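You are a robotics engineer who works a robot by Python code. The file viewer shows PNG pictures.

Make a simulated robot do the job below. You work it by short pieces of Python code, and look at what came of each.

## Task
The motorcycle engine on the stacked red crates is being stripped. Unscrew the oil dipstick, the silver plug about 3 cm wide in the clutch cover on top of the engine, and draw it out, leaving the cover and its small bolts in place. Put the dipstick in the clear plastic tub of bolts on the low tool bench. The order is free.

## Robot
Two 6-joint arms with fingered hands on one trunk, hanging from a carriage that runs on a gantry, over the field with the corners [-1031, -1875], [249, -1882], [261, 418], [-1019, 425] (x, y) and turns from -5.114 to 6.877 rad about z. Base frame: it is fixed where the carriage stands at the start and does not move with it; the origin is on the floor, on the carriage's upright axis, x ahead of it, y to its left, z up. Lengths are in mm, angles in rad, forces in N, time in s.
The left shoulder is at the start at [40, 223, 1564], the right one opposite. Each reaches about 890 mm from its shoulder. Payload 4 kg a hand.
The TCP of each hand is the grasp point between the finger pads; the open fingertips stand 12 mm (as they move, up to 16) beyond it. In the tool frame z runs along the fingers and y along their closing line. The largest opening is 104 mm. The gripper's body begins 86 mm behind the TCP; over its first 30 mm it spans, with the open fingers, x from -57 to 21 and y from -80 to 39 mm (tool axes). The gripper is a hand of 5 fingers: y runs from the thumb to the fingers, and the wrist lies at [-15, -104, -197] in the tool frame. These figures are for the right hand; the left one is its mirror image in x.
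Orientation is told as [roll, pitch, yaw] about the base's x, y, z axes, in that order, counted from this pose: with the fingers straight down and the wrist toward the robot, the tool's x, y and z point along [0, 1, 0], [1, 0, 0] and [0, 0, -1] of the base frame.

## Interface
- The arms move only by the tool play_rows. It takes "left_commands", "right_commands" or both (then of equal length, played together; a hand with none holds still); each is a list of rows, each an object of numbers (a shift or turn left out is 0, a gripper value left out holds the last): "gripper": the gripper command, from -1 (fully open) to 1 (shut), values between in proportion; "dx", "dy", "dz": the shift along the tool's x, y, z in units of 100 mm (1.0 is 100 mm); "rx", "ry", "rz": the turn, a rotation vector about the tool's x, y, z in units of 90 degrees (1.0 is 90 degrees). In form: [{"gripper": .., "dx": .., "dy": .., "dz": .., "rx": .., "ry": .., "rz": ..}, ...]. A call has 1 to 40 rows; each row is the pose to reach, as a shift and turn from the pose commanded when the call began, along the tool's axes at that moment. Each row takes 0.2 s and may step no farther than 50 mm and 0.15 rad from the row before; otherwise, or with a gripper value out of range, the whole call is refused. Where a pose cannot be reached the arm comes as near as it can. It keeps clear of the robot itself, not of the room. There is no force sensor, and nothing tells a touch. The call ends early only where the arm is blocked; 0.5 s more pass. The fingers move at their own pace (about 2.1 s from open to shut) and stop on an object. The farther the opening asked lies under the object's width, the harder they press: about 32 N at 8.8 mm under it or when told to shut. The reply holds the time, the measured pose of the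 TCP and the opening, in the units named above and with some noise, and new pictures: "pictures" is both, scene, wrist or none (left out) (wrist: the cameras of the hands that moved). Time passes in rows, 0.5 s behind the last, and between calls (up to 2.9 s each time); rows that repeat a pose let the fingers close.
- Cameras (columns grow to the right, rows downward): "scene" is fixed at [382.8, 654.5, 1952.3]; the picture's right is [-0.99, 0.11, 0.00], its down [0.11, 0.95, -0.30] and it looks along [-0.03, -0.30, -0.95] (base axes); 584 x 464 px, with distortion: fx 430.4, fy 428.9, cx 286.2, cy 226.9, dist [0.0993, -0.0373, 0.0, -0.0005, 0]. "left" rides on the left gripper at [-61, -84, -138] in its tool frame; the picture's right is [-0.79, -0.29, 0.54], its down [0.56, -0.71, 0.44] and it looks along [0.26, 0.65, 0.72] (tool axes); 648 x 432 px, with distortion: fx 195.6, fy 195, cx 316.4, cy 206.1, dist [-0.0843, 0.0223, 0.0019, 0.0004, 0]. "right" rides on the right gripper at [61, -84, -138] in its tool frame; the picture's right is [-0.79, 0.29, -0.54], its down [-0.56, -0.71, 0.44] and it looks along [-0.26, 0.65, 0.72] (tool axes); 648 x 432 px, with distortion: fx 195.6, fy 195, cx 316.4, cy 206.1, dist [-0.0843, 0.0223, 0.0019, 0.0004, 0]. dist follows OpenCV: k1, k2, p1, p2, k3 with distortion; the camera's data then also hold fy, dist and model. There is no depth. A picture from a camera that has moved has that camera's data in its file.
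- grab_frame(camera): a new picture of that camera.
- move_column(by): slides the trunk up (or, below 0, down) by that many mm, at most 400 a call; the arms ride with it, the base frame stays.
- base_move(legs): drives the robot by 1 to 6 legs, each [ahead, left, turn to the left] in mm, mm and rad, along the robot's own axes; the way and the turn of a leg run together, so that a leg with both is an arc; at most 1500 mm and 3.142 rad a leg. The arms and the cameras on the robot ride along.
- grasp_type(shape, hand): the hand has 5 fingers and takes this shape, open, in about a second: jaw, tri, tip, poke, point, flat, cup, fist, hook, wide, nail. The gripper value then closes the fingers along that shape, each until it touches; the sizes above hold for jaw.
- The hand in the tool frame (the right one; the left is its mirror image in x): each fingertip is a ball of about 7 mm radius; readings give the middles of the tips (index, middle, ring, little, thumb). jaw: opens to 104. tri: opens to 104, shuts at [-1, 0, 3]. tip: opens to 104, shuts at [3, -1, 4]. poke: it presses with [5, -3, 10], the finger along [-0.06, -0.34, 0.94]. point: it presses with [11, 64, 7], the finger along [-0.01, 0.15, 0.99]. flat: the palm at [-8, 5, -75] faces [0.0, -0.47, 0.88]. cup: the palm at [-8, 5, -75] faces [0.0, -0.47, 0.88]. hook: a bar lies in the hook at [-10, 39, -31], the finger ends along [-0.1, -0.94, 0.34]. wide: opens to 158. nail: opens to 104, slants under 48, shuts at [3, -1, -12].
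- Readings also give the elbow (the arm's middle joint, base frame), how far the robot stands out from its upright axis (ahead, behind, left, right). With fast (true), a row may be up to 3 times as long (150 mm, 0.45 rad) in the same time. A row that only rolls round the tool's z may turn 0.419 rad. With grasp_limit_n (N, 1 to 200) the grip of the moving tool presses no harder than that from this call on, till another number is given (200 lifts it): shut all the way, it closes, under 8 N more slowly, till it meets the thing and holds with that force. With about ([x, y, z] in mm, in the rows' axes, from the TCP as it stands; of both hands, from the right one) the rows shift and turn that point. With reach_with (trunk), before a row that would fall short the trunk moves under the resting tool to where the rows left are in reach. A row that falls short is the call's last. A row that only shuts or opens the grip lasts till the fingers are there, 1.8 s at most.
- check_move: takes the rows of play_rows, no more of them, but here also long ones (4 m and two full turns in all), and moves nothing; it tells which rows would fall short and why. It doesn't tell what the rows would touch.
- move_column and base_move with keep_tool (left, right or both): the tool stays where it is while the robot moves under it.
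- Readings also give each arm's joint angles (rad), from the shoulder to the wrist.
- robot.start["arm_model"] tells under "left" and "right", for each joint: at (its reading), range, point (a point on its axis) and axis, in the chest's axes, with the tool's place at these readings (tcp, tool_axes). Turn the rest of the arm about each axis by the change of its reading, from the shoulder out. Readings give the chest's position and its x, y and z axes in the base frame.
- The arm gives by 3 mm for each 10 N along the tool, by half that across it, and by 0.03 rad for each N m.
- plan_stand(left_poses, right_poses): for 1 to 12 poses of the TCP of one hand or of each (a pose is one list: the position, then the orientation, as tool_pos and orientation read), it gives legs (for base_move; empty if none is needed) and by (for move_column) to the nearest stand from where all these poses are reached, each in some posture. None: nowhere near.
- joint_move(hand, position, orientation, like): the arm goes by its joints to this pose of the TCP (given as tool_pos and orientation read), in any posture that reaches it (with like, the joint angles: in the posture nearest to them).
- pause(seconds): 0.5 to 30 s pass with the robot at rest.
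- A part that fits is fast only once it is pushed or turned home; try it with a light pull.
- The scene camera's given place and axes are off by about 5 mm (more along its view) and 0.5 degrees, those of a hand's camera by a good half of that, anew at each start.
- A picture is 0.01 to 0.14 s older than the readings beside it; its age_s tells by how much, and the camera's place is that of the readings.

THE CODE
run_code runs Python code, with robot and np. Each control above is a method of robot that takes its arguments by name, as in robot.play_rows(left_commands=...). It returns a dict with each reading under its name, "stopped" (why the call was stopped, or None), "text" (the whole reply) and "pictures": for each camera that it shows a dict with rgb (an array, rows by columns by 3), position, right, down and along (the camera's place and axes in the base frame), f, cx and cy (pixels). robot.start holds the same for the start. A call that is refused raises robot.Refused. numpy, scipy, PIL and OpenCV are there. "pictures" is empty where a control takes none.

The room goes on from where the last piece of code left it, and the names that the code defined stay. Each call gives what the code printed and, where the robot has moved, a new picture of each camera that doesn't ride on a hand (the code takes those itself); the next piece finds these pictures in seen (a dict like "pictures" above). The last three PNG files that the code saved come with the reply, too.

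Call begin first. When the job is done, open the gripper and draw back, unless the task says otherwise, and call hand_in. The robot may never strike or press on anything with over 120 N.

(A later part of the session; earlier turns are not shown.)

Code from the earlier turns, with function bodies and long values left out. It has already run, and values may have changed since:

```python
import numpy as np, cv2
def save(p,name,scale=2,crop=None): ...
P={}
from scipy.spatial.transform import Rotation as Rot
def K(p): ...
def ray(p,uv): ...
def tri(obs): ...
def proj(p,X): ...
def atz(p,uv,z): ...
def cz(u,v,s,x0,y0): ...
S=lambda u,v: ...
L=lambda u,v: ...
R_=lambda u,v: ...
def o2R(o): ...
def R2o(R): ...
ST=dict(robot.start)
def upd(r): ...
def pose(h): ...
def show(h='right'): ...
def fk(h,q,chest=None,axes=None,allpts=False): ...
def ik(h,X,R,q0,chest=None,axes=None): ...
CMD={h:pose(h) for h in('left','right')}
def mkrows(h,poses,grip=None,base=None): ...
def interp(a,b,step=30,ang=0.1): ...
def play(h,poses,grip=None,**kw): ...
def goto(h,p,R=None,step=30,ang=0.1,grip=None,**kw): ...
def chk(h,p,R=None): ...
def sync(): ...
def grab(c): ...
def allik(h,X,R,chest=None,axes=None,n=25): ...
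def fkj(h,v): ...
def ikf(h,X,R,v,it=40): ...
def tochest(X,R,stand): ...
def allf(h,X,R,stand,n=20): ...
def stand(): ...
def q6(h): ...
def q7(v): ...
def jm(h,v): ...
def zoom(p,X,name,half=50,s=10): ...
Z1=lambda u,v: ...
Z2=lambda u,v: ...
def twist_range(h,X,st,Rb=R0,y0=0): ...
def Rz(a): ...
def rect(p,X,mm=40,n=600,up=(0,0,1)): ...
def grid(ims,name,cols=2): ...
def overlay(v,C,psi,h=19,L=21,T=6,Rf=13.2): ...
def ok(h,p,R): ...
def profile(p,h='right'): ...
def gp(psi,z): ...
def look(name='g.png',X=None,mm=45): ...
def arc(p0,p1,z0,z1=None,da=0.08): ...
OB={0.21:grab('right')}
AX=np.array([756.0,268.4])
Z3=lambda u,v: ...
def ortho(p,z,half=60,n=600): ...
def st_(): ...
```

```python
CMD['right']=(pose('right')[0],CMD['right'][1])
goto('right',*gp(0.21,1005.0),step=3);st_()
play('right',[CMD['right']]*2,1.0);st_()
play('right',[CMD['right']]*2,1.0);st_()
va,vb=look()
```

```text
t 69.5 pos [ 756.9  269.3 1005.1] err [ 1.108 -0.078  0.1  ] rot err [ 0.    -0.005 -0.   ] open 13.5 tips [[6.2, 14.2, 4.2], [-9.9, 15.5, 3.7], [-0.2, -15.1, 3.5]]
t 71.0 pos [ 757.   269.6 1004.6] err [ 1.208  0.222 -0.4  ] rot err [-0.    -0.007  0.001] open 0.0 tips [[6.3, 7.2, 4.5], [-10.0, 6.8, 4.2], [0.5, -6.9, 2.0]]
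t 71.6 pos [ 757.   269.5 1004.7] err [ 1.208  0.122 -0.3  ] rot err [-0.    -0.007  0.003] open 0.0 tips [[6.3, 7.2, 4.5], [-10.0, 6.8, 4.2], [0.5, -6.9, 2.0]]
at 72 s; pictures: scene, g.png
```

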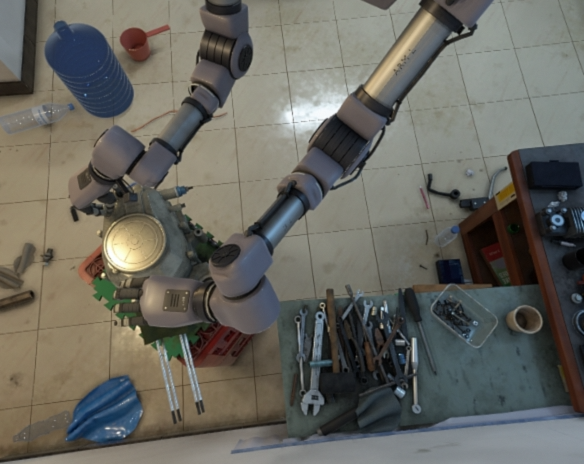

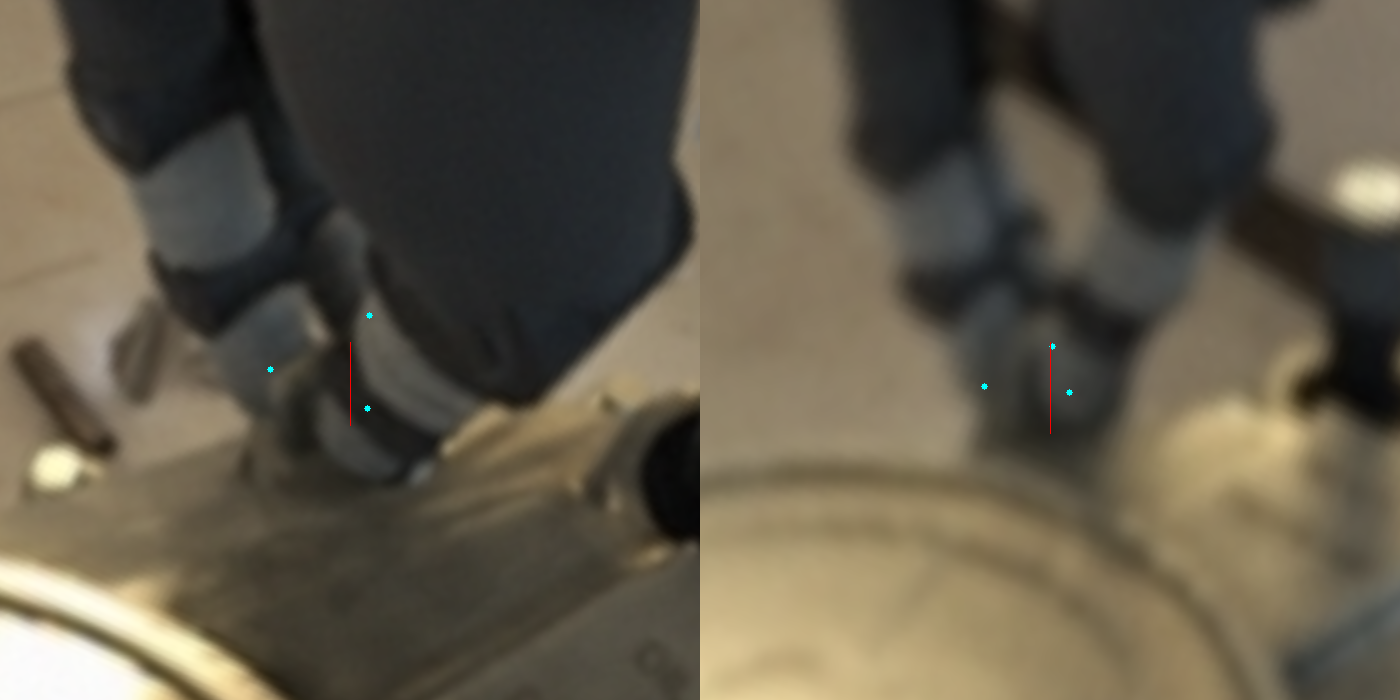

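```python
pv=0.21
for a in(0.35,0.5,0.7):
    play('right',arc(pv,a,1005,da=.035));pv=a;st_()
va,vb=look()
```

```text
t 72.8 pos [ 757.8  268.7 1006.5] err [ 2.143 -0.639  1.5  ] rot err [ 0.002 -0.006 -0.002] open 0.0 tips [[5.9, 7.8, 4.5], [-10.3, 5.5, 2.3], [0.7, -8.0, 1.7]]
t 74.2 pos [ 757.6  268.2 1006.4] err [ 2.079 -1.078  1.4  ] rot err [ 0.004 -0.008 -0.008] open 0.0 tips [[5.3, 9.0, 4.9], [-10.1, 4.8, 3.2], [1.7, -7.8, 2.0]]
t 75.7 pos [ 757.4  266.3 1006. ] err [ 2.044 -2.865  1.   ] rot err [-0.004 -0.011 -0.008] open 0.0 tips [[5.3, 9.0, 4.9], [-10.3, 4.1, 2.9], [1.7, -7.8, 2.0]]
at 76 s; pictures: scene, g.png
```

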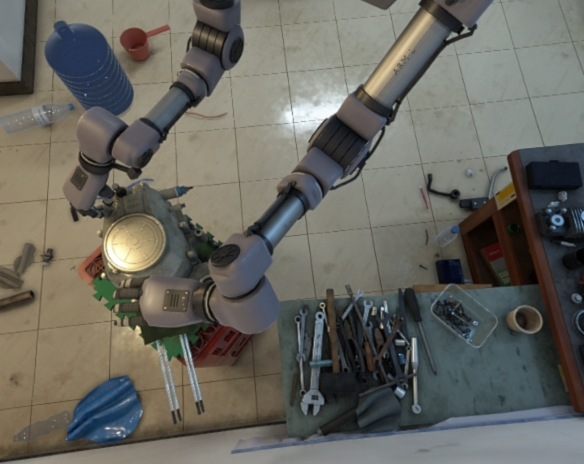

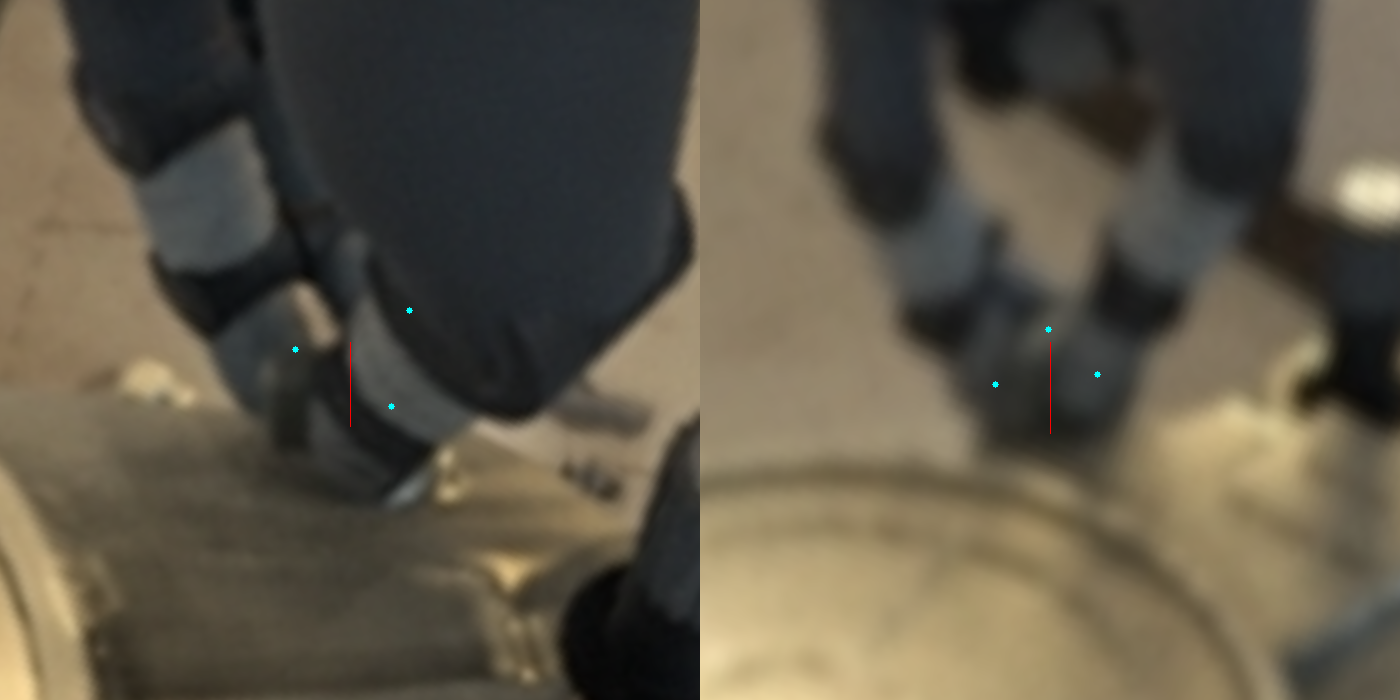

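```python
for a in(0.9,1.15,1.4):
    play('right',arc(pv,a,1005.3,da=.04));pv=a;st_()
va,vb=look()
```

```text
t 77.3 pos [ 755.3  268.9 1006.7] err [ 0.083 -0.122  1.4  ] rot err [ 0.003 -0.002 -0.004] open 0.0 tips [[5.7, 7.0, 4.5], [-10.7, 7.0, 3.8], [-2.2, -7.2, 3.0]]
t 79.2 pos [ 755.4  268.7 1006.7] err [ 0.313 -0.108  1.4  ] rot err [ 0.005 -0.003 -0.002] open 0.0 tips [[5.7, 7.0, 4.5], [-10.7, 7.0, 3.8], [-0.3, -6.8, 2.1]]
t 81.0 pos [ 755.6  268.4 1007. ] err [ 0.585 -0.17   1.7  ] rot err [ 0.002 -0.006 -0.003] open 0.0 tips [[5.7, 7.0, 4.5], [-10.7, 7.0, 3.8], [-0.3, -7.3, 2.0]]
at 81 s; pictures: scene, g.png
```

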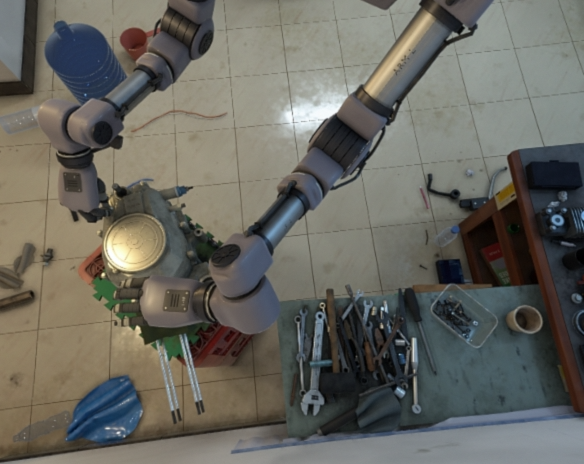

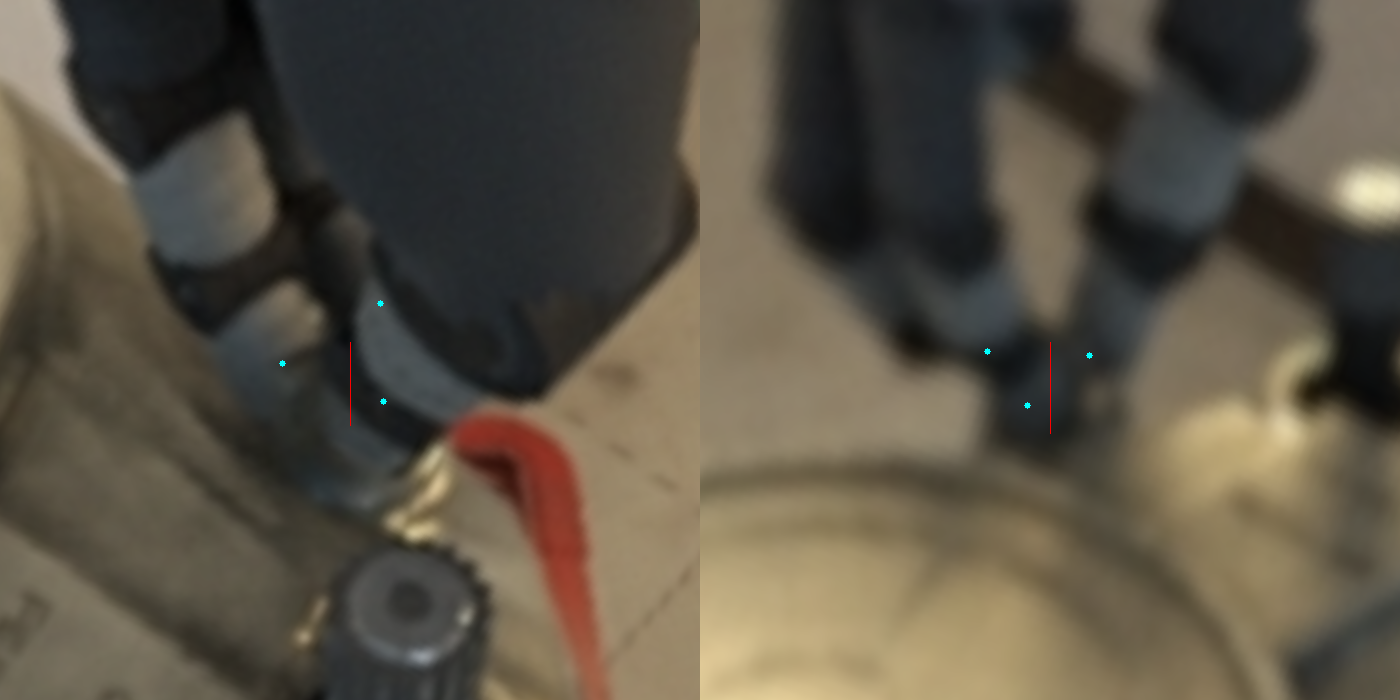

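```python
z=1005.3
for a in(1.9,2.4,2.9):
    play('right',arc(pv,a,z,z+.2,da=.06));pv=a;z+=.2;st_()
show()
va,vb=look()
```

```text
t 83.3 pos [ 756.1  267.1 1005.4] err [ 1.046 -0.977 -0.1  ] rot err [ 0.006 -0.006 -0.007] open 0.0 tips [[5.7, 7.0, 4.5], [-10.7, 7.0, 3.8], [-0.3, -7.3, 2.0]]
t 85.5 pos [ 756.1  266.6 1005.5] err [ 0.775 -1.063 -0.2  ] rot err [ 0.004 -0.001 -0.003] open 0.0 tips [[5.7, 7.0, 4.5], [-10.7, 7.0, 3.8], [-0.3, -7.3, 2.0]]
t 87.7 pos [ 756.   267.1 1006.6] err [ 0.239 -0.329  0.7  ] rot err [ 0.003  0.    -0.004] open 0.0 tips [[5.7, 7.0, 4.5], [-9.8, 6.2, 4.2], [-0.3, -7.3, 2.0]]
right t 87.7 [756.0, 267.1, 1006.6] [-0.003, -0.001, 2.896] open 0.0 q [0.764, 0.168, 0.0, 0.778, 0.703, -1.845, -1.993] elb [612.3, 69.7, 1273.5] chest [211.4, -10.5, 1498.0] [212.3, -8.8, 0.945]
at 88 s; pictures: scene, g.png
```

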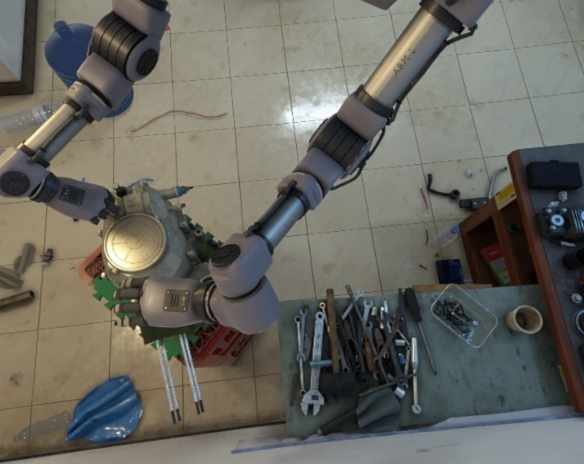

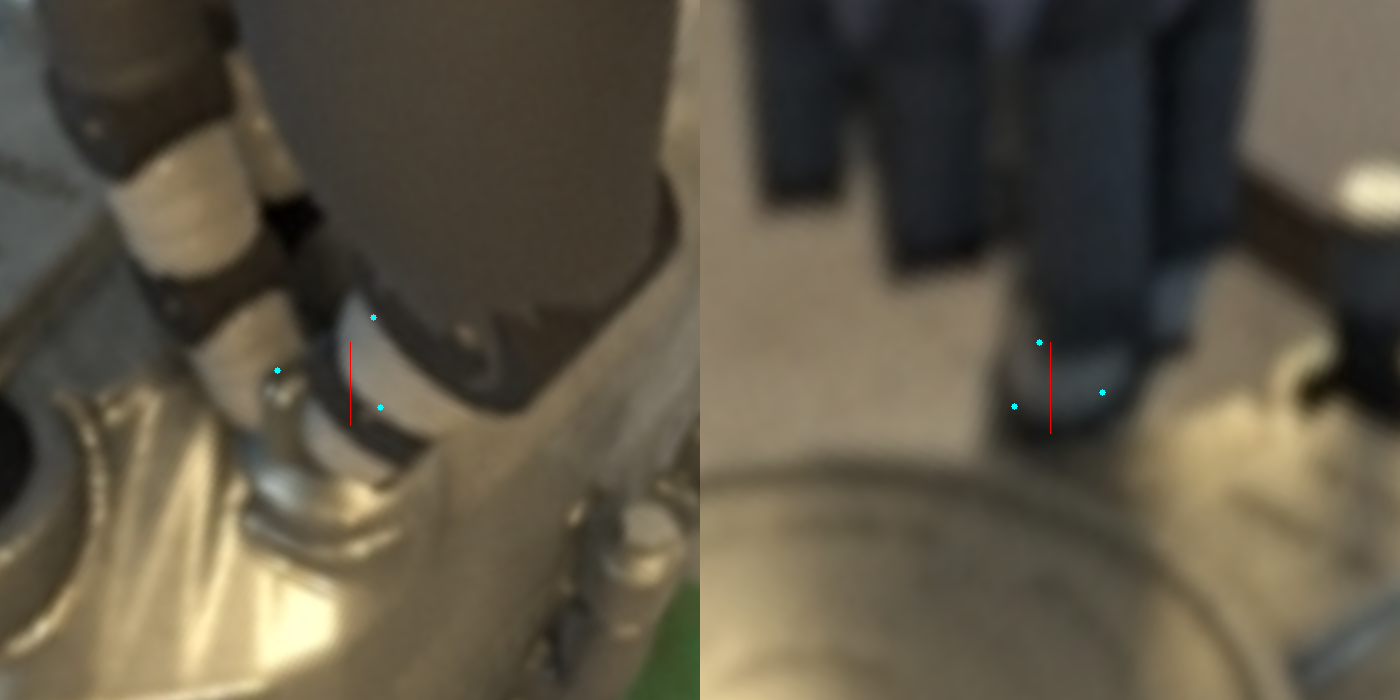

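```python
play('right',[CMD['right']],0.72);st_()
goto('right',*gp(2.9,1022),step=5)
play('right',arc(2.9,2.5,1022,1032,da=.1));o1=grab('right')
play('right',arc(2.5,-0.24,1032,da=.12));st_();show()
o2=grab('right')
grid([overlay(rect(p,np.r_[AX,1000],25),np.r_[AX,1010],2.9+np.pi/2,h=19) for p in(o1,o2)],'g.png')
```

```text
t 89.2 pos [ 756.6  265.7 1006.7] err [ 0.839 -1.729  0.8  ] rot err [-0.001  0.001 -0.002] open 12.9 tips [[7.5, 15.0, 4.4], [-10.4, 15.4, 3.7], [0.0, -15.8, 2.6]]
t 96.7 pos [ 757.   267.6 1032.5] err [ 0.762 -1.771  0.5  ] rot err [ 0.004 -0.003 -0.004] open 12.8 tips [[7.5, 15.0, 4.4], [-10.4, 15.4, 3.7], [0.0, -15.8, 2.6]]
right t 96.7 [757.0, 267.6, 1032.5] [0.005, -0.002, -0.244] open 12.8 q [0.346, -0.19, 0.0, 1.326, -0.792, -1.454, 1.241] elb [446.8, 46.5, 1191.9] chest [211.4, -10.8, 1498.1] [212.3, -8.8, 0.945]
at 97 s; pictures: scene, g.png
```

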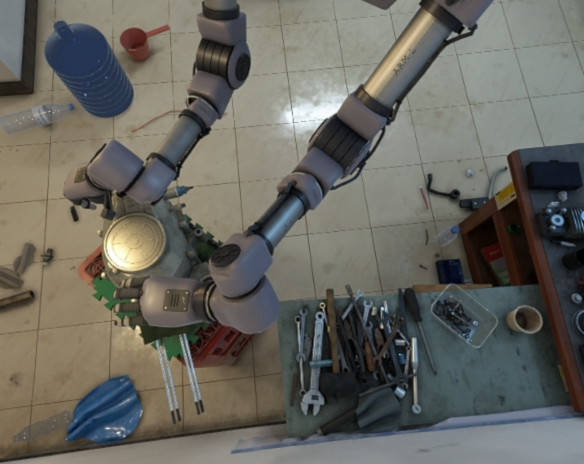

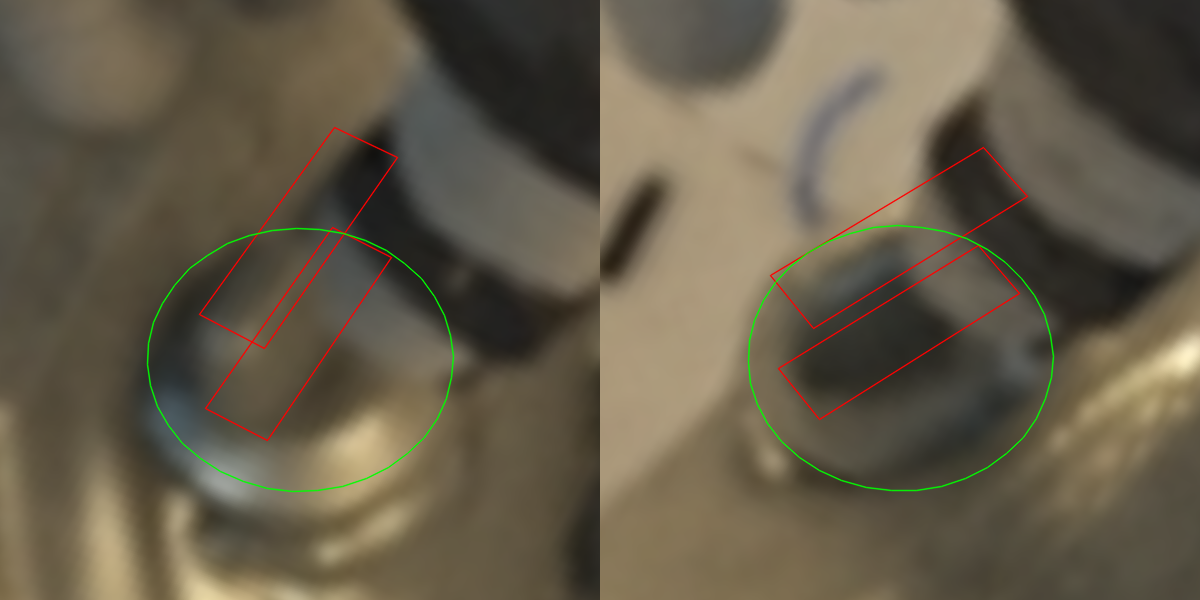

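```python
AX=np.array([756.2,268.3])
def resync(): CMD['right']=(pose('right')[0],CMD['right'][1])
def regrasp(psi,z):
    resync();goto('right',*gp(psi,z+12),step=6);st_()
    resync();goto('right',*gp(psi,z),step=3);st_()
    assert abs(pose('right')[0][2]-z)<2.5
    play('right',[CMD['right']]*2,1.0);st_()
regrasp(-0.24,1005.5)
va,vb=look()
```

```text
t 97.8 pos [ 758.1  269.  1017.5] err [ 1.662 -0.271  0.   ] rot err [ 0.003 -0.003 -0.002] open 12.8 tips [[7.5, 15.0, 4.4], [-10.4, 15.4, 3.7], [0.0, -15.8, 2.6]]
t 99.0 pos [ 755.7  269.1 1004.7] err [-0.738 -0.171 -0.8  ] rot err [ 0.003 -0.003 -0.002] open 12.8 tips [[7.5, 15.0, 4.4], [-10.4, 15.4, 3.7], [0.3, -14.4, 3.1]]
t 100.5 pos [ 756.1  269.3 1004.6] err [-0.338  0.029 -0.9  ] rot err [ 0.003 -0.009 -0.002] open 1.5 tips [[5.1, 8.9, 4.2], [-10.5, 9.6, 2.9], [-1.1, -5.6, 1.5]]
at 101 s; pictures: scene, g.png
```

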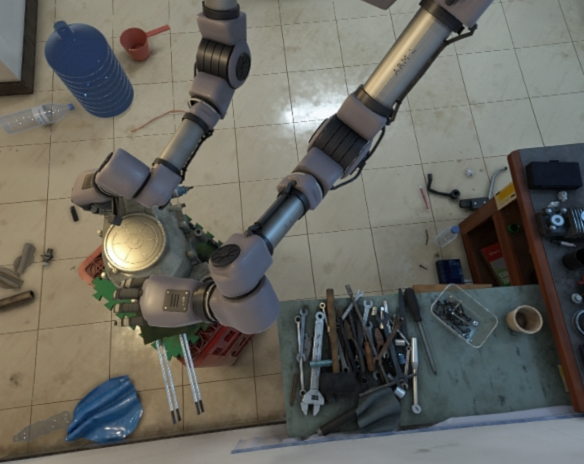

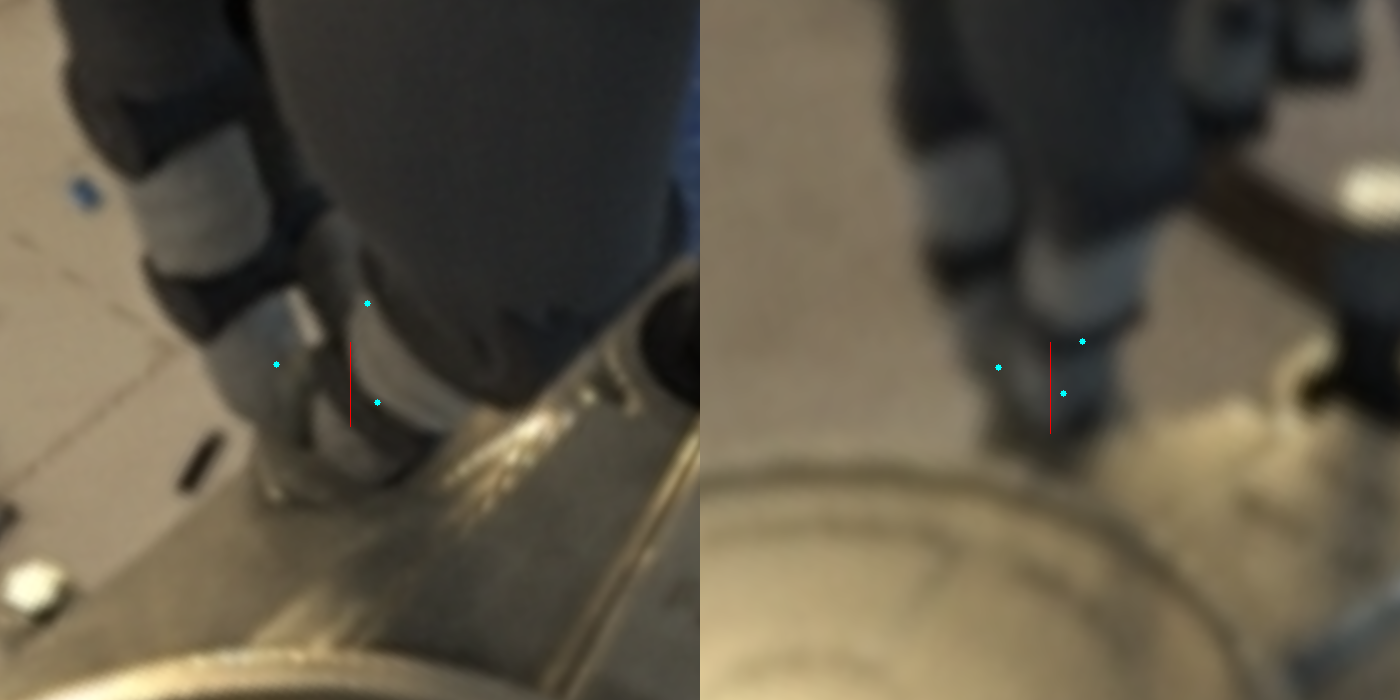

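```python
def stroke(z,rise=1.2,stops=(0.3,1.0,1.7,2.3,2.9),p0=-0.24):
    pv=p0
    for a in stops:
        z1=z+rise*(a-pv)/np.pi
        r=play('right',arc(pv,a,z,z1,da=.06));pv=a;z=z1;st_()
        if r.get('stopped') or np.linalg.norm(pose('right')[0]-CMD['right'][0])>5: print('halt');break
    return z
z=stroke(1005.8)
va,vb=look()
```

```text
t 102.9 pos [ 754.4  269.7 1005.9] err [-1.504  0.445 -0.106] rot err [ 0.005 -0.01  -0.001] open 0.9 tips [[5.1, 8.9, 4.2], [-9.1, 8.1, 3.2], [-1.1, -5.6, 1.5]]
t 105.5 pos [ 754.6  268.5 1004.4] err [-0.759 -0.34  -1.874] rot err [-0.002 -0.007 -0.005] open 1.0 tips [[5.9, 8.0, 4.8], [-10.2, 7.3, 1.8], [0.3, -6.5, 2.7]]
t 108.2 pos [ 754.3  267.6 1005.2] err [-0.908 -0.571 -1.341] rot err [ 0.004 -0.009 -0.003] open 0.6 tips [[6.4, 8.1, 4.0], [-10.2, 7.3, 1.8], [0.0, -7.0, 2.8]]
t 110.5 pos [ 755.4  267.6 1007.1] err [-0.054 -0.034  0.33 ] rot err [ 0.005 -0.006 -0.007] open 0.6 tips [[6.4, 8.1, 4.0], [-10.2, 7.3, 1.8], [0.0, -7.0, 2.8]]
t 113.2 pos [ 755.3  266.3 1006.4] err [-0.661 -1.029 -0.599] rot err [ 0.003 -0.006 -0.004] open 0.4 tips [[6.1, 8.7, 5.5], [-10.2, 7.3, 1.8], [0.0, -7.0, 2.8]]
at 113 s; pictures: scene, g.png
```

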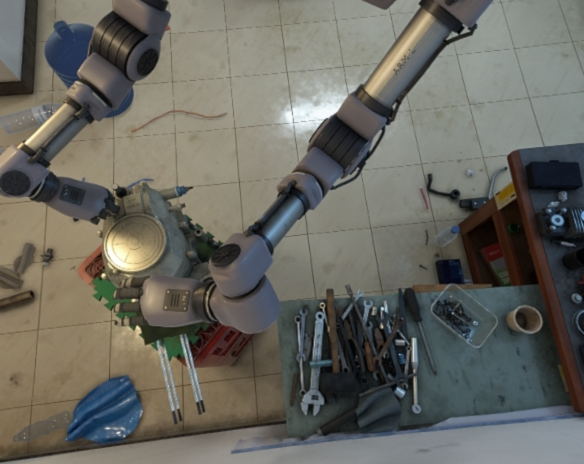

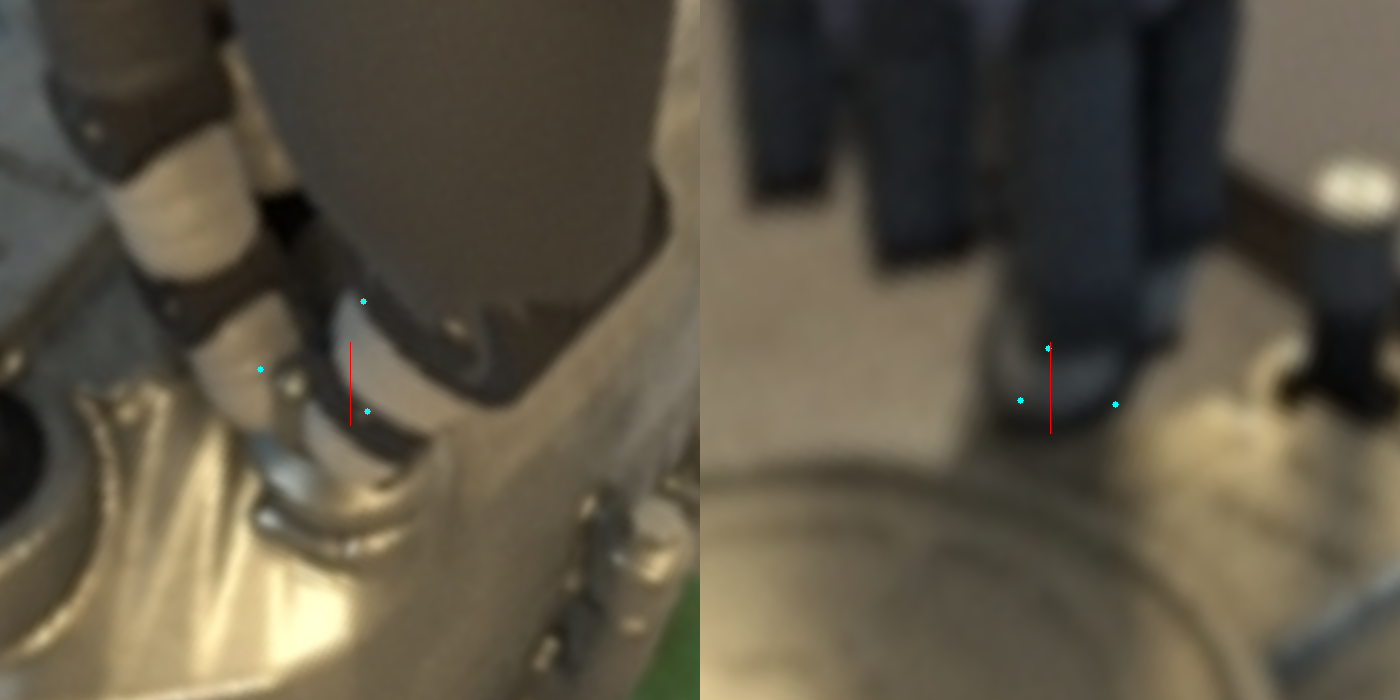

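```python
def pulltest(psi,z,dz=4):
    a=grab('right');goto('right',*gp(psi,z+dz),step=1.5);st_();b=grab('right')
    X=np.r_[AX,995];grid([rect(a,X,28,700),rect(b,X,28,700)],'g.png')
pulltest(2.9,z)
```

```text
t 114.0 pos [ 755.1  267.  1007.6] err [-0.861 -0.329 -3.399] rot err [ 0.003 -0.006 -0.004] open 0.3 tips [[6.1, 8.7, 5.5], [-10.2, 7.3, 1.8], [0.0, -7.0, 2.8]]
at 114 s; pictures: scene, g.png
```

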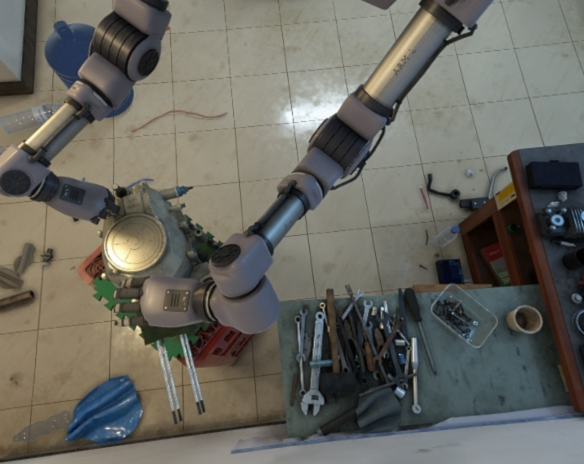

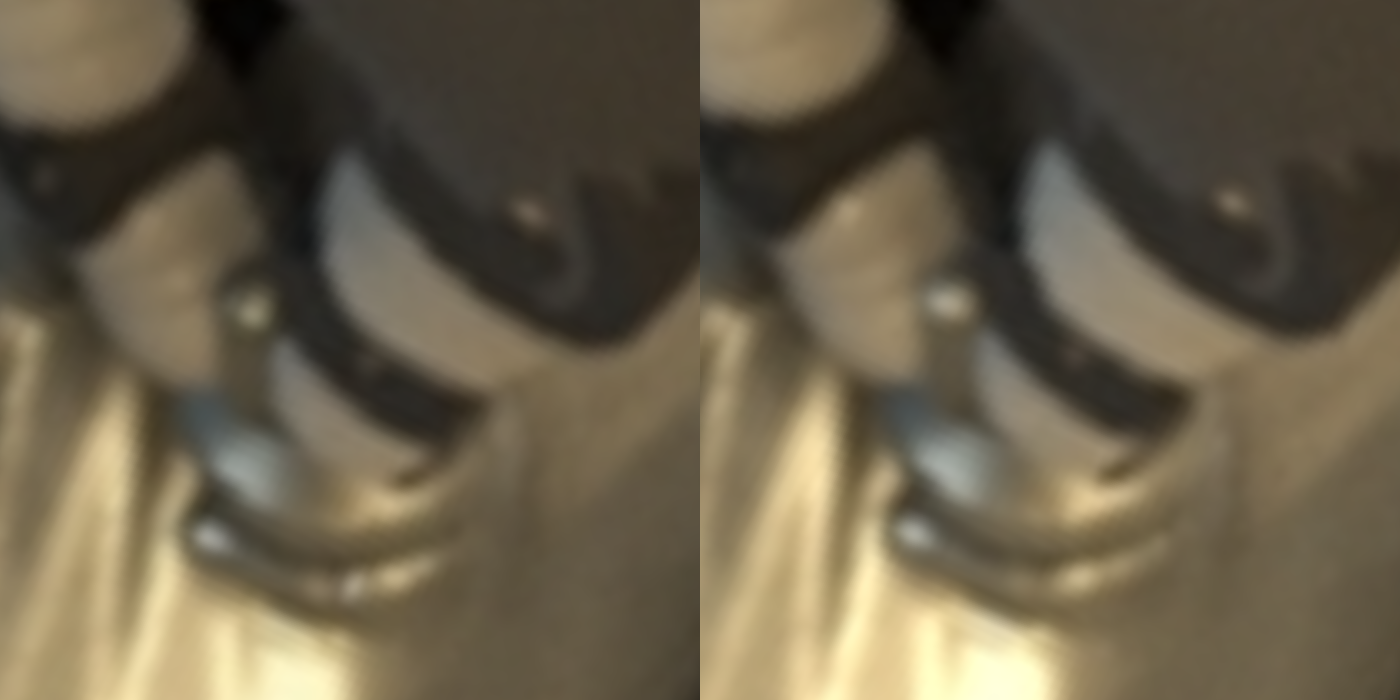

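```python
def reset(z):
    goto('right',*gp(2.9,z),step=2)
    play('right',[CMD['right']],0.72)
    goto('right',*gp(2.9,z+16),step=5)
    play('right',arc(2.9,2.5,z+16,z+26,da=.1));o1=grab('right')
    play('right',arc(2.5,-0.24,z+26,da=.12));st_();return o1
o1=reset(z)
regrasp(-0.24,1006.8)
z=stroke(1007.0,1.3)
pulltest(2.9,z)
```

```text
t 123.6 pos [ 755.6  270.  1031.9] err [-0.838  0.729 -1.099] rot err [-0.001 -0.003  0.001] open 15.6 tips [[6.8, 14.0, 4.1], [-9.3, 13.7, 2.9], [0.6, -15.6, 3.0]]
t 124.6 pos [ 757.3  267.9 1020.9] err [ 0.862 -1.371  2.1  ] rot err [-0.001 -0.003 -0.001] open 15.6 tips [[6.8, 14.0, 4.1], [-9.3, 13.7, 2.9], [0.6, -15.6, 3.0]]
t 125.8 pos [ 756.   270.  1006.7] err [-0.438  0.729 -0.1  ] rot err [ 0.001 -0.003 -0.001] open 15.6 tips [[6.8, 14.0, 4.1], [-9.3, 13.7, 2.9], [0.6, -15.6, 3.0]]
t 127.1 pos [ 757.1  269.6 1006.7] err [ 0.662  0.329 -0.1  ] rot err [-0.005 -0.008 -0.003] open 3.2 tips [[5.8, 9.1, 3.8], [-9.8, 10.2, 4.3], [0.4, -9.1, 3.3]]
t 129.6 pos [ 756.3  269.9 1006.9] err [ 0.396  0.645 -0.323] rot err [-0.006 -0.008 -0.006] open 2.7 tips [[5.8, 9.1, 3.8], [-9.6, 6.5, 3.2], [-1.5, -6.6, 2.0]]
t 132.5 pos [ 756.   269.4 1007.1] err [ 0.641  0.56  -0.413] rot err [-0.002 -0.011 -0.003] open 1.1 tips [[6.0, 7.9, 3.4], [-10.1, 7.1, 3.0], [-0.1, -7.4, 2.1]]
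t 135.2 pos [ 755.3  269.7 1007.2] err [ 0.092  1.529 -0.603] rot err [ 0.004 -0.006 -0.003] open 1.1 tips [[6.0, 7.9, 3.4], [-9.5, 6.9, 4.2], [-0.1, -7.4, 2.1]]
t 137.6 pos [ 755.4  269.3 1007.1] err [-0.054  1.666 -0.951] rot err [ 0.002 -0.004 -0.003] open 1.4 tips [[6.3, 7.9, 3.9], [-10.4, 5.8, 3.3], [-0.1, -7.4, 2.1]]
t 140.3 pos [ 756.5  268.6 1007. ] err [ 0.539  1.271 -1.299] rot err [ 0.004 -0.001 -0.001] open 0.9 tips [[6.3, 7.9, 3.9], [-10.4, 5.8, 3.3], [-0.1, -7.4, 2.1]]
t 141.0 pos [ 756.1  268.5 1007.5] err [ 0.139  1.171 -4.799] rot err [ 0.004 -0.001 -0.001] open 1.3 tips [[6.3, 7.9, 3.9], [-10.2, 7.4, 4.3], [-0.1, -7.4, 2.1]]
at 141 s; pictures: scene, g.png
```

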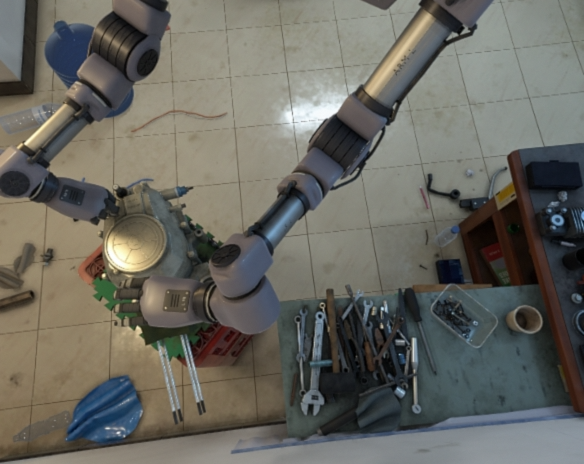

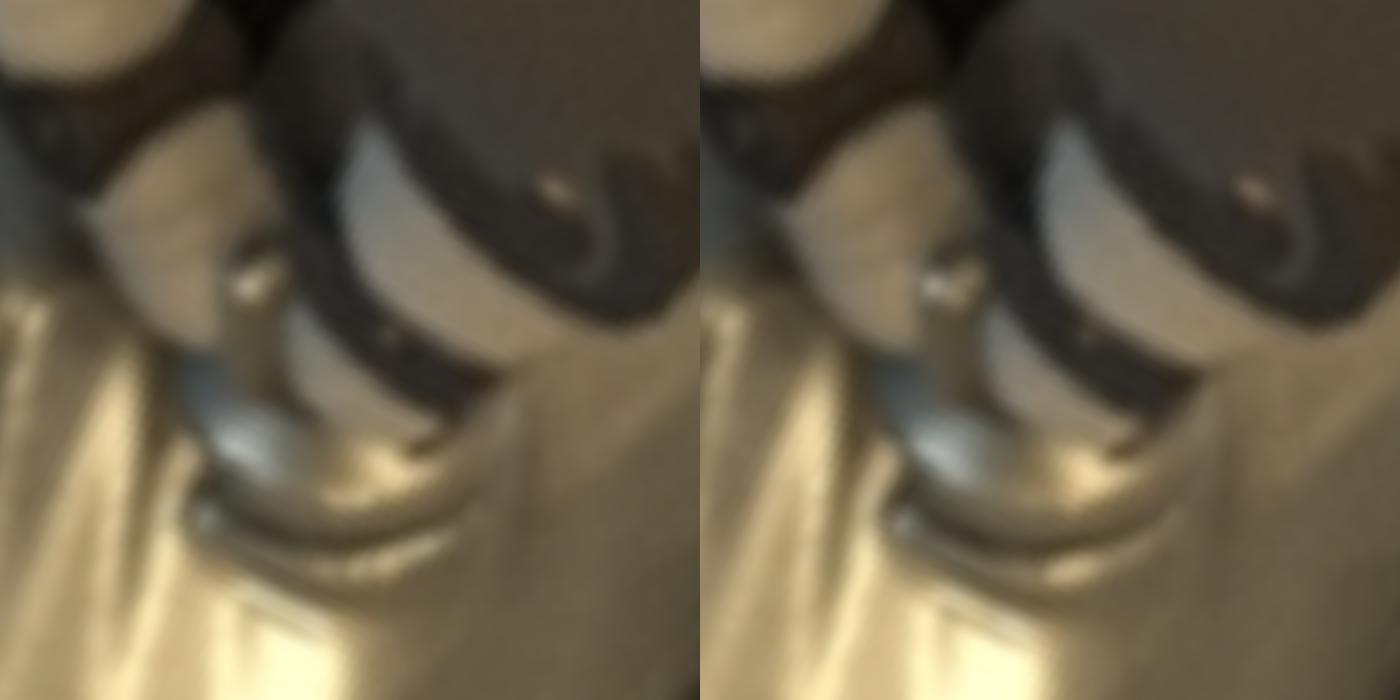

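```python
HIST=[OB[2.7],o1]
o1=reset(z);HIST.append(o1)
grid([rect(p,np.r_[AX,995],22,500) for p in HIST],'h.png',3)
regrasp(-0.24,1007.0)
z=stroke(1007.2,1.0)
pulltest(2.9,z,3.5)
```

```text
t 150.5 pos [ 756.1  271.2 1033.2] err [-0.338  1.929 -1.099] rot err [ 0.001 -0.002 -0.005] open 16.6 tips [[6.9, 14.1, 3.9], [-10.0, 13.7, 4.0], [-0.2, -14.8, 2.3]]
t 151.6 pos [ 756.1  268.4 1018.1] err [-0.338 -0.871 -0.9  ] rot err [ 0.    -0.002 -0.004] open 16.6 tips [[6.9, 14.1, 3.9], [-10.0, 13.7, 4.0], [-0.2, -14.8, 2.3]]
t 152.7 pos [ 756.6  271.  1006.9] err [ 0.162  1.729 -0.1  ] rot err [ 0.    -0.002 -0.004] open 16.6 tips [[6.9, 14.1, 3.9], [-10.0, 13.7, 4.0], [-0.2, -14.8, 2.3]]
t 154.2 pos [ 757.2  269.5 1009.7] err [0.762 0.229 2.7  ] rot err [ 0.    -0.004 -0.004] open 0.0 tips [[6.3, 6.2, 4.6], [-10.2, 5.9, 4.4], [-0.3, -8.8, 2.9]]
t 156.6 pos [ 756.7  269.9 1009.7] err [0.796 0.645 2.328] rot err [-0.001 -0.009 -0.   ] open 0.0 tips [[6.3, 6.2, 4.6], [-10.2, 5.8, 4.3], [-0.4, -7.5, 2.8]]
t 159.4 pos [ 756.1  269.8 1007.5] err [ 0.741  0.96  -0.095] rot err [ 0.    -0.004  0.003] open 0.0 tips [[6.4, 7.9, 4.6], [-10.5, 6.9, 2.5], [-1.3, -8.0, 3.0]]
t 162.2 pos [ 755.8  269.8 1007.8] err [ 0.592  1.629 -0.018] rot err [ 0.001 -0.004  0.002] open 0.0 tips [[6.2, 7.1, 4.5], [-9.5, 5.1, 3.5], [0.5, -8.2, 2.5]]
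t 164.6 pos [ 754.   268.9 1008.5] err [-1.454  1.266  0.491] rot err [ 0.006  0.001 -0.005] open 0.0 tips [[6.2, 7.1, 4.5], [-9.5, 5.1, 3.5], [0.5, -8.2, 2.5]]
t 167.3 pos [ 755.5  269.3 1008.8] err [-0.461  1.971  0.601] rot err [0.004 0.002 0.004] open 0.0 tips [[6.1, 6.8, 3.5], [-9.5, 5.1, 3.5], [0.5, -8.2, 2.5]]
t 168.1 pos [ 755.3  268.3 1010.3] err [-0.661  0.971 -1.399] rot err [ 0.002  0.    -0.   ] open 0.0 tips [[6.1, 6.8, 3.5], [-9.5, 5.1, 3.5], [0.2, -8.6, 3.6]]
at 168 s; pictures: scene, h.png, g.png
```

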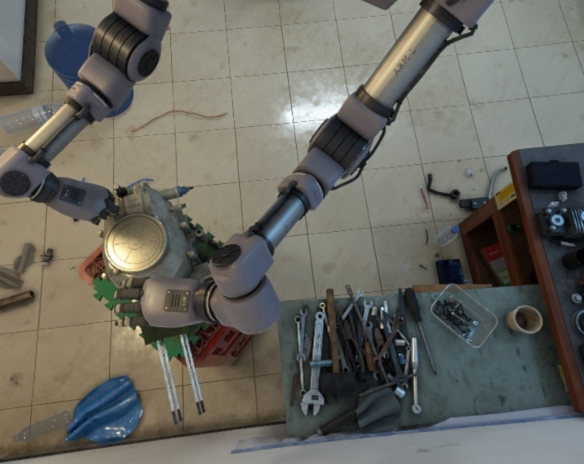

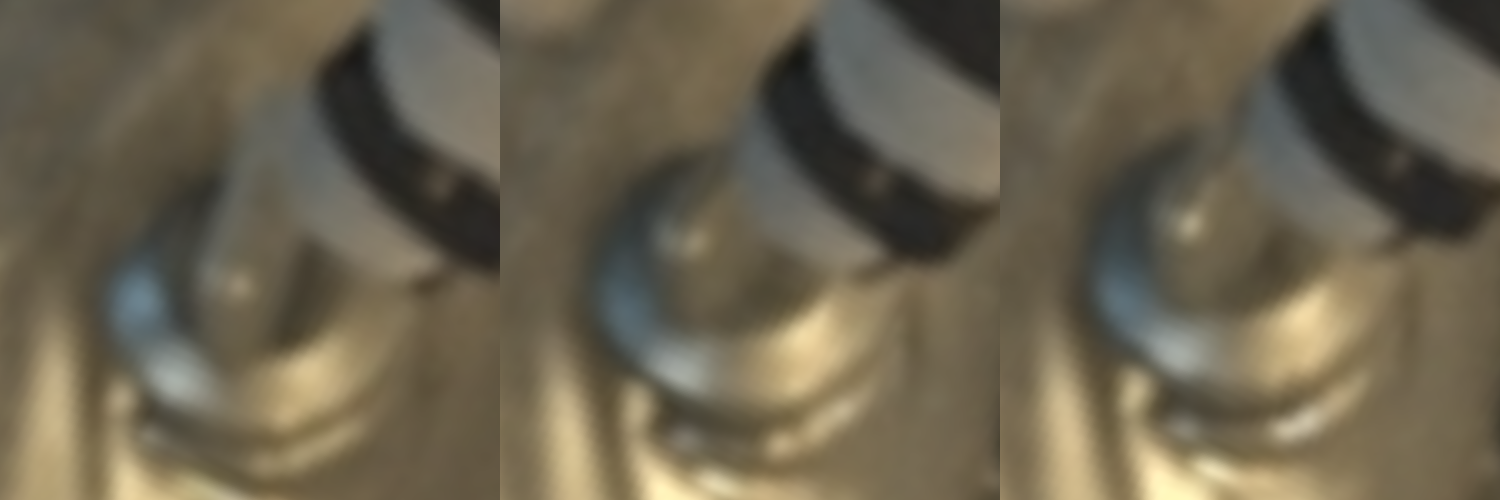

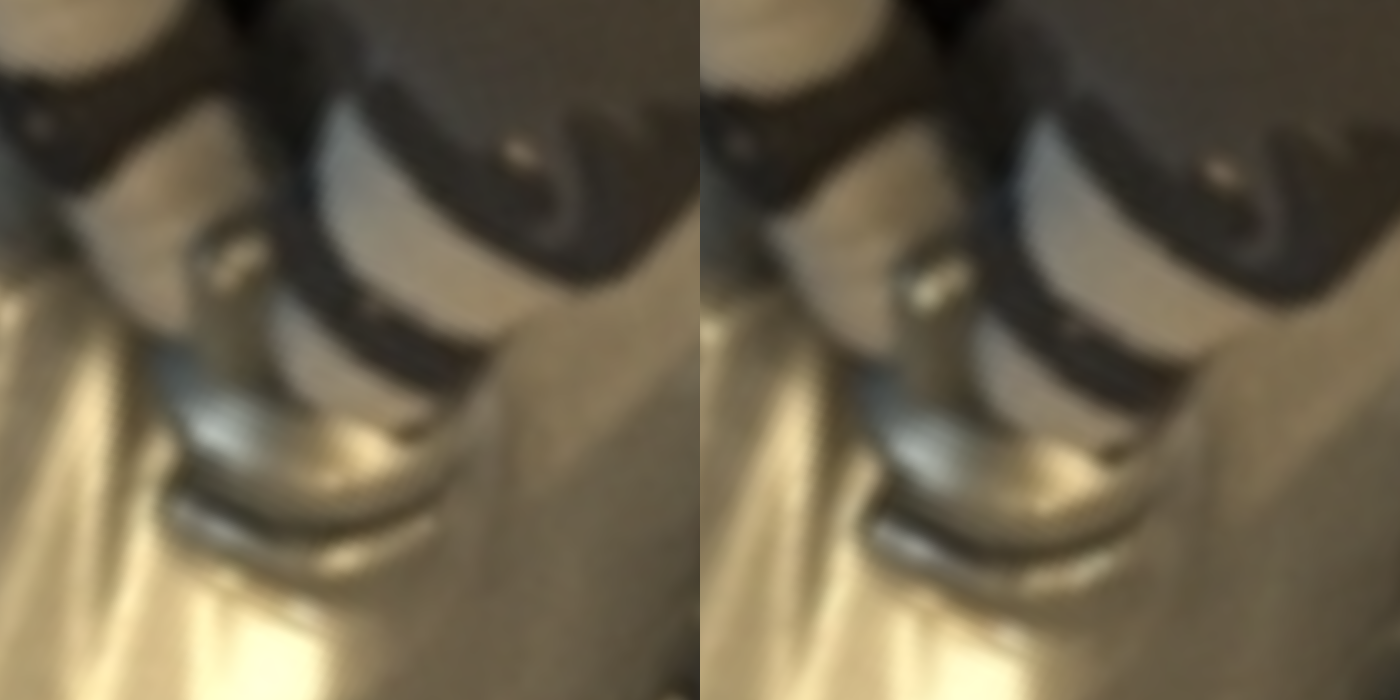

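```python
pulltest(2.9,z+3.5,3.0)
```

```text
t 168.8 pos [ 754.9  268.  1010.8] err [-1.061  0.671 -3.899] rot err [ 0.002 -0.001  0.   ] open 0.0 tips [[6.1, 6.8, 3.5], [-9.5, 5.1, 3.5], [-1.1, -8.8, 3.1]]
at 169 s; pictures: scene, g.png
```

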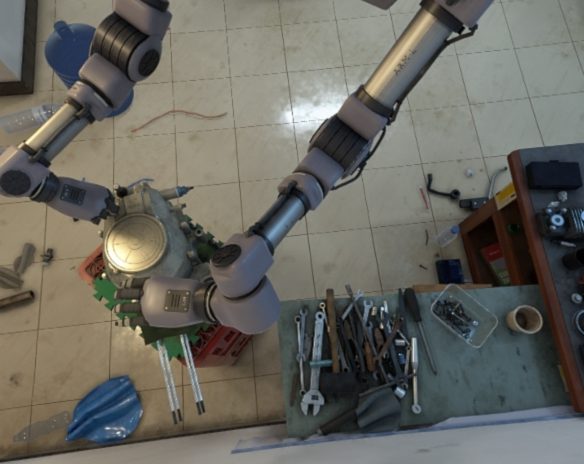

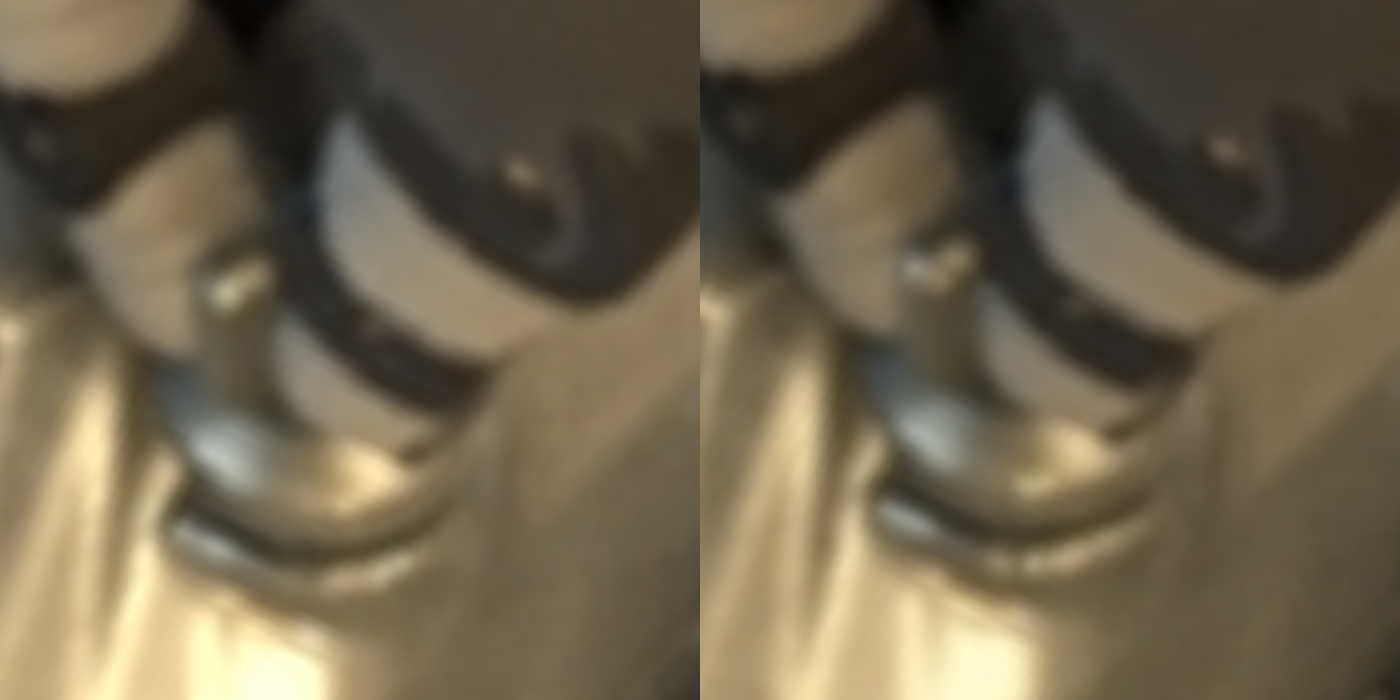

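```python
o1=reset(1010);HIST.append(o1)
regrasp(-0.24,1009.8)
z=stroke(1010.3,1.0)
pulltest(2.9,z,4)
```

```text
t 178.5 pos [ 755.3  269.4 1036.8] err [-1.138  0.129  0.8  ] rot err [-0.    -0.005 -0.004] open 16.0 tips [[6.4, 13.9, 3.7], [-10.1, 14.6, 4.0], [-0.8, -15.3, 2.7]]
t 179.5 pos [ 757.2  270.5 1022.4] err [0.762 1.229 0.6  ] rot err [-0.002 -0.005 -0.002] open 16.0 tips [[6.4, 13.9, 3.7], [-10.1, 14.6, 4.0], [-0.8, -15.3, 2.7]]
t 180.9 pos [ 756.6  268.6 1008.7] err [ 0.162 -0.671 -1.1  ] rot err [-0.002 -0.005 -0.002] open 16.0 tips [[6.4, 13.9, 3.7], [-10.1, 14.6, 4.0], [-0.8, -15.3, 2.7]]
t 182.2 pos [ 756.3  268.7 1008.6] err [-0.138 -0.571 -1.2  ] rot err [-0.002 -0.005 -0.002] open 1.7 tips [[5.9, 7.2, 2.4], [-9.6, 4.3, 3.4], [-1.0, -8.6, 1.8]]
t 184.5 pos [ 754.7  269.2 1009.9] err [-1.204 -0.055 -0.572] rot err [-0.004 -0.007 -0.003] open 1.3 tips [[5.9, 7.2, 2.4], [-9.7, 5.6, 4.3], [0.2, -8.8, 2.2]]
t 187.4 pos [ 755.6  269.5 1010. ] err [ 0.241  0.66  -0.695] rot err [ 0.002 -0.006 -0.003] open 0.9 tips [[7.1, 6.8, 3.9], [-9.5, 6.2, 3.8], [-0.7, -7.9, 2.1]]
t 190.2 pos [ 754.8  268.5 1010.6] err [-0.408  0.329 -0.318] rot err [ 0.004 -0.002 -0.   ] open 0.5 tips [[7.1, 6.8, 3.9], [-10.1, 4.7, 4.1], [-0.7, -7.9, 2.1]]
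t 192.4 pos [ 754.4  268.  1010.9] err [-1.054  0.366 -0.209] rot err [ 0.001 -0.001 -0.006] open 0.5 tips [[5.9, 7.8, 2.8], [-10.1, 4.7, 4.1], [-0.7, -7.9, 2.1]]
t 195.3 pos [ 754.9  266.9 1011.7] err [-1.061 -0.429  0.401] rot err [ 0.001  0.001 -0.001] open 0.5 tips [[5.9, 7.8, 2.8], [-9.9, 6.3, 3.7], [-0.3, -7.7, 1.6]]
t 196.1 pos [ 754.8  266.6 1012.1] err [-1.161 -0.729 -3.199] rot err [ 0.001  0.001 -0.001] open 0.2 tips [[5.9, 7.8, 2.8], [-9.9, 6.3, 3.7], [-0.3, -7.7, 1.6]]
at 196 s; pictures: scene, g.png
```

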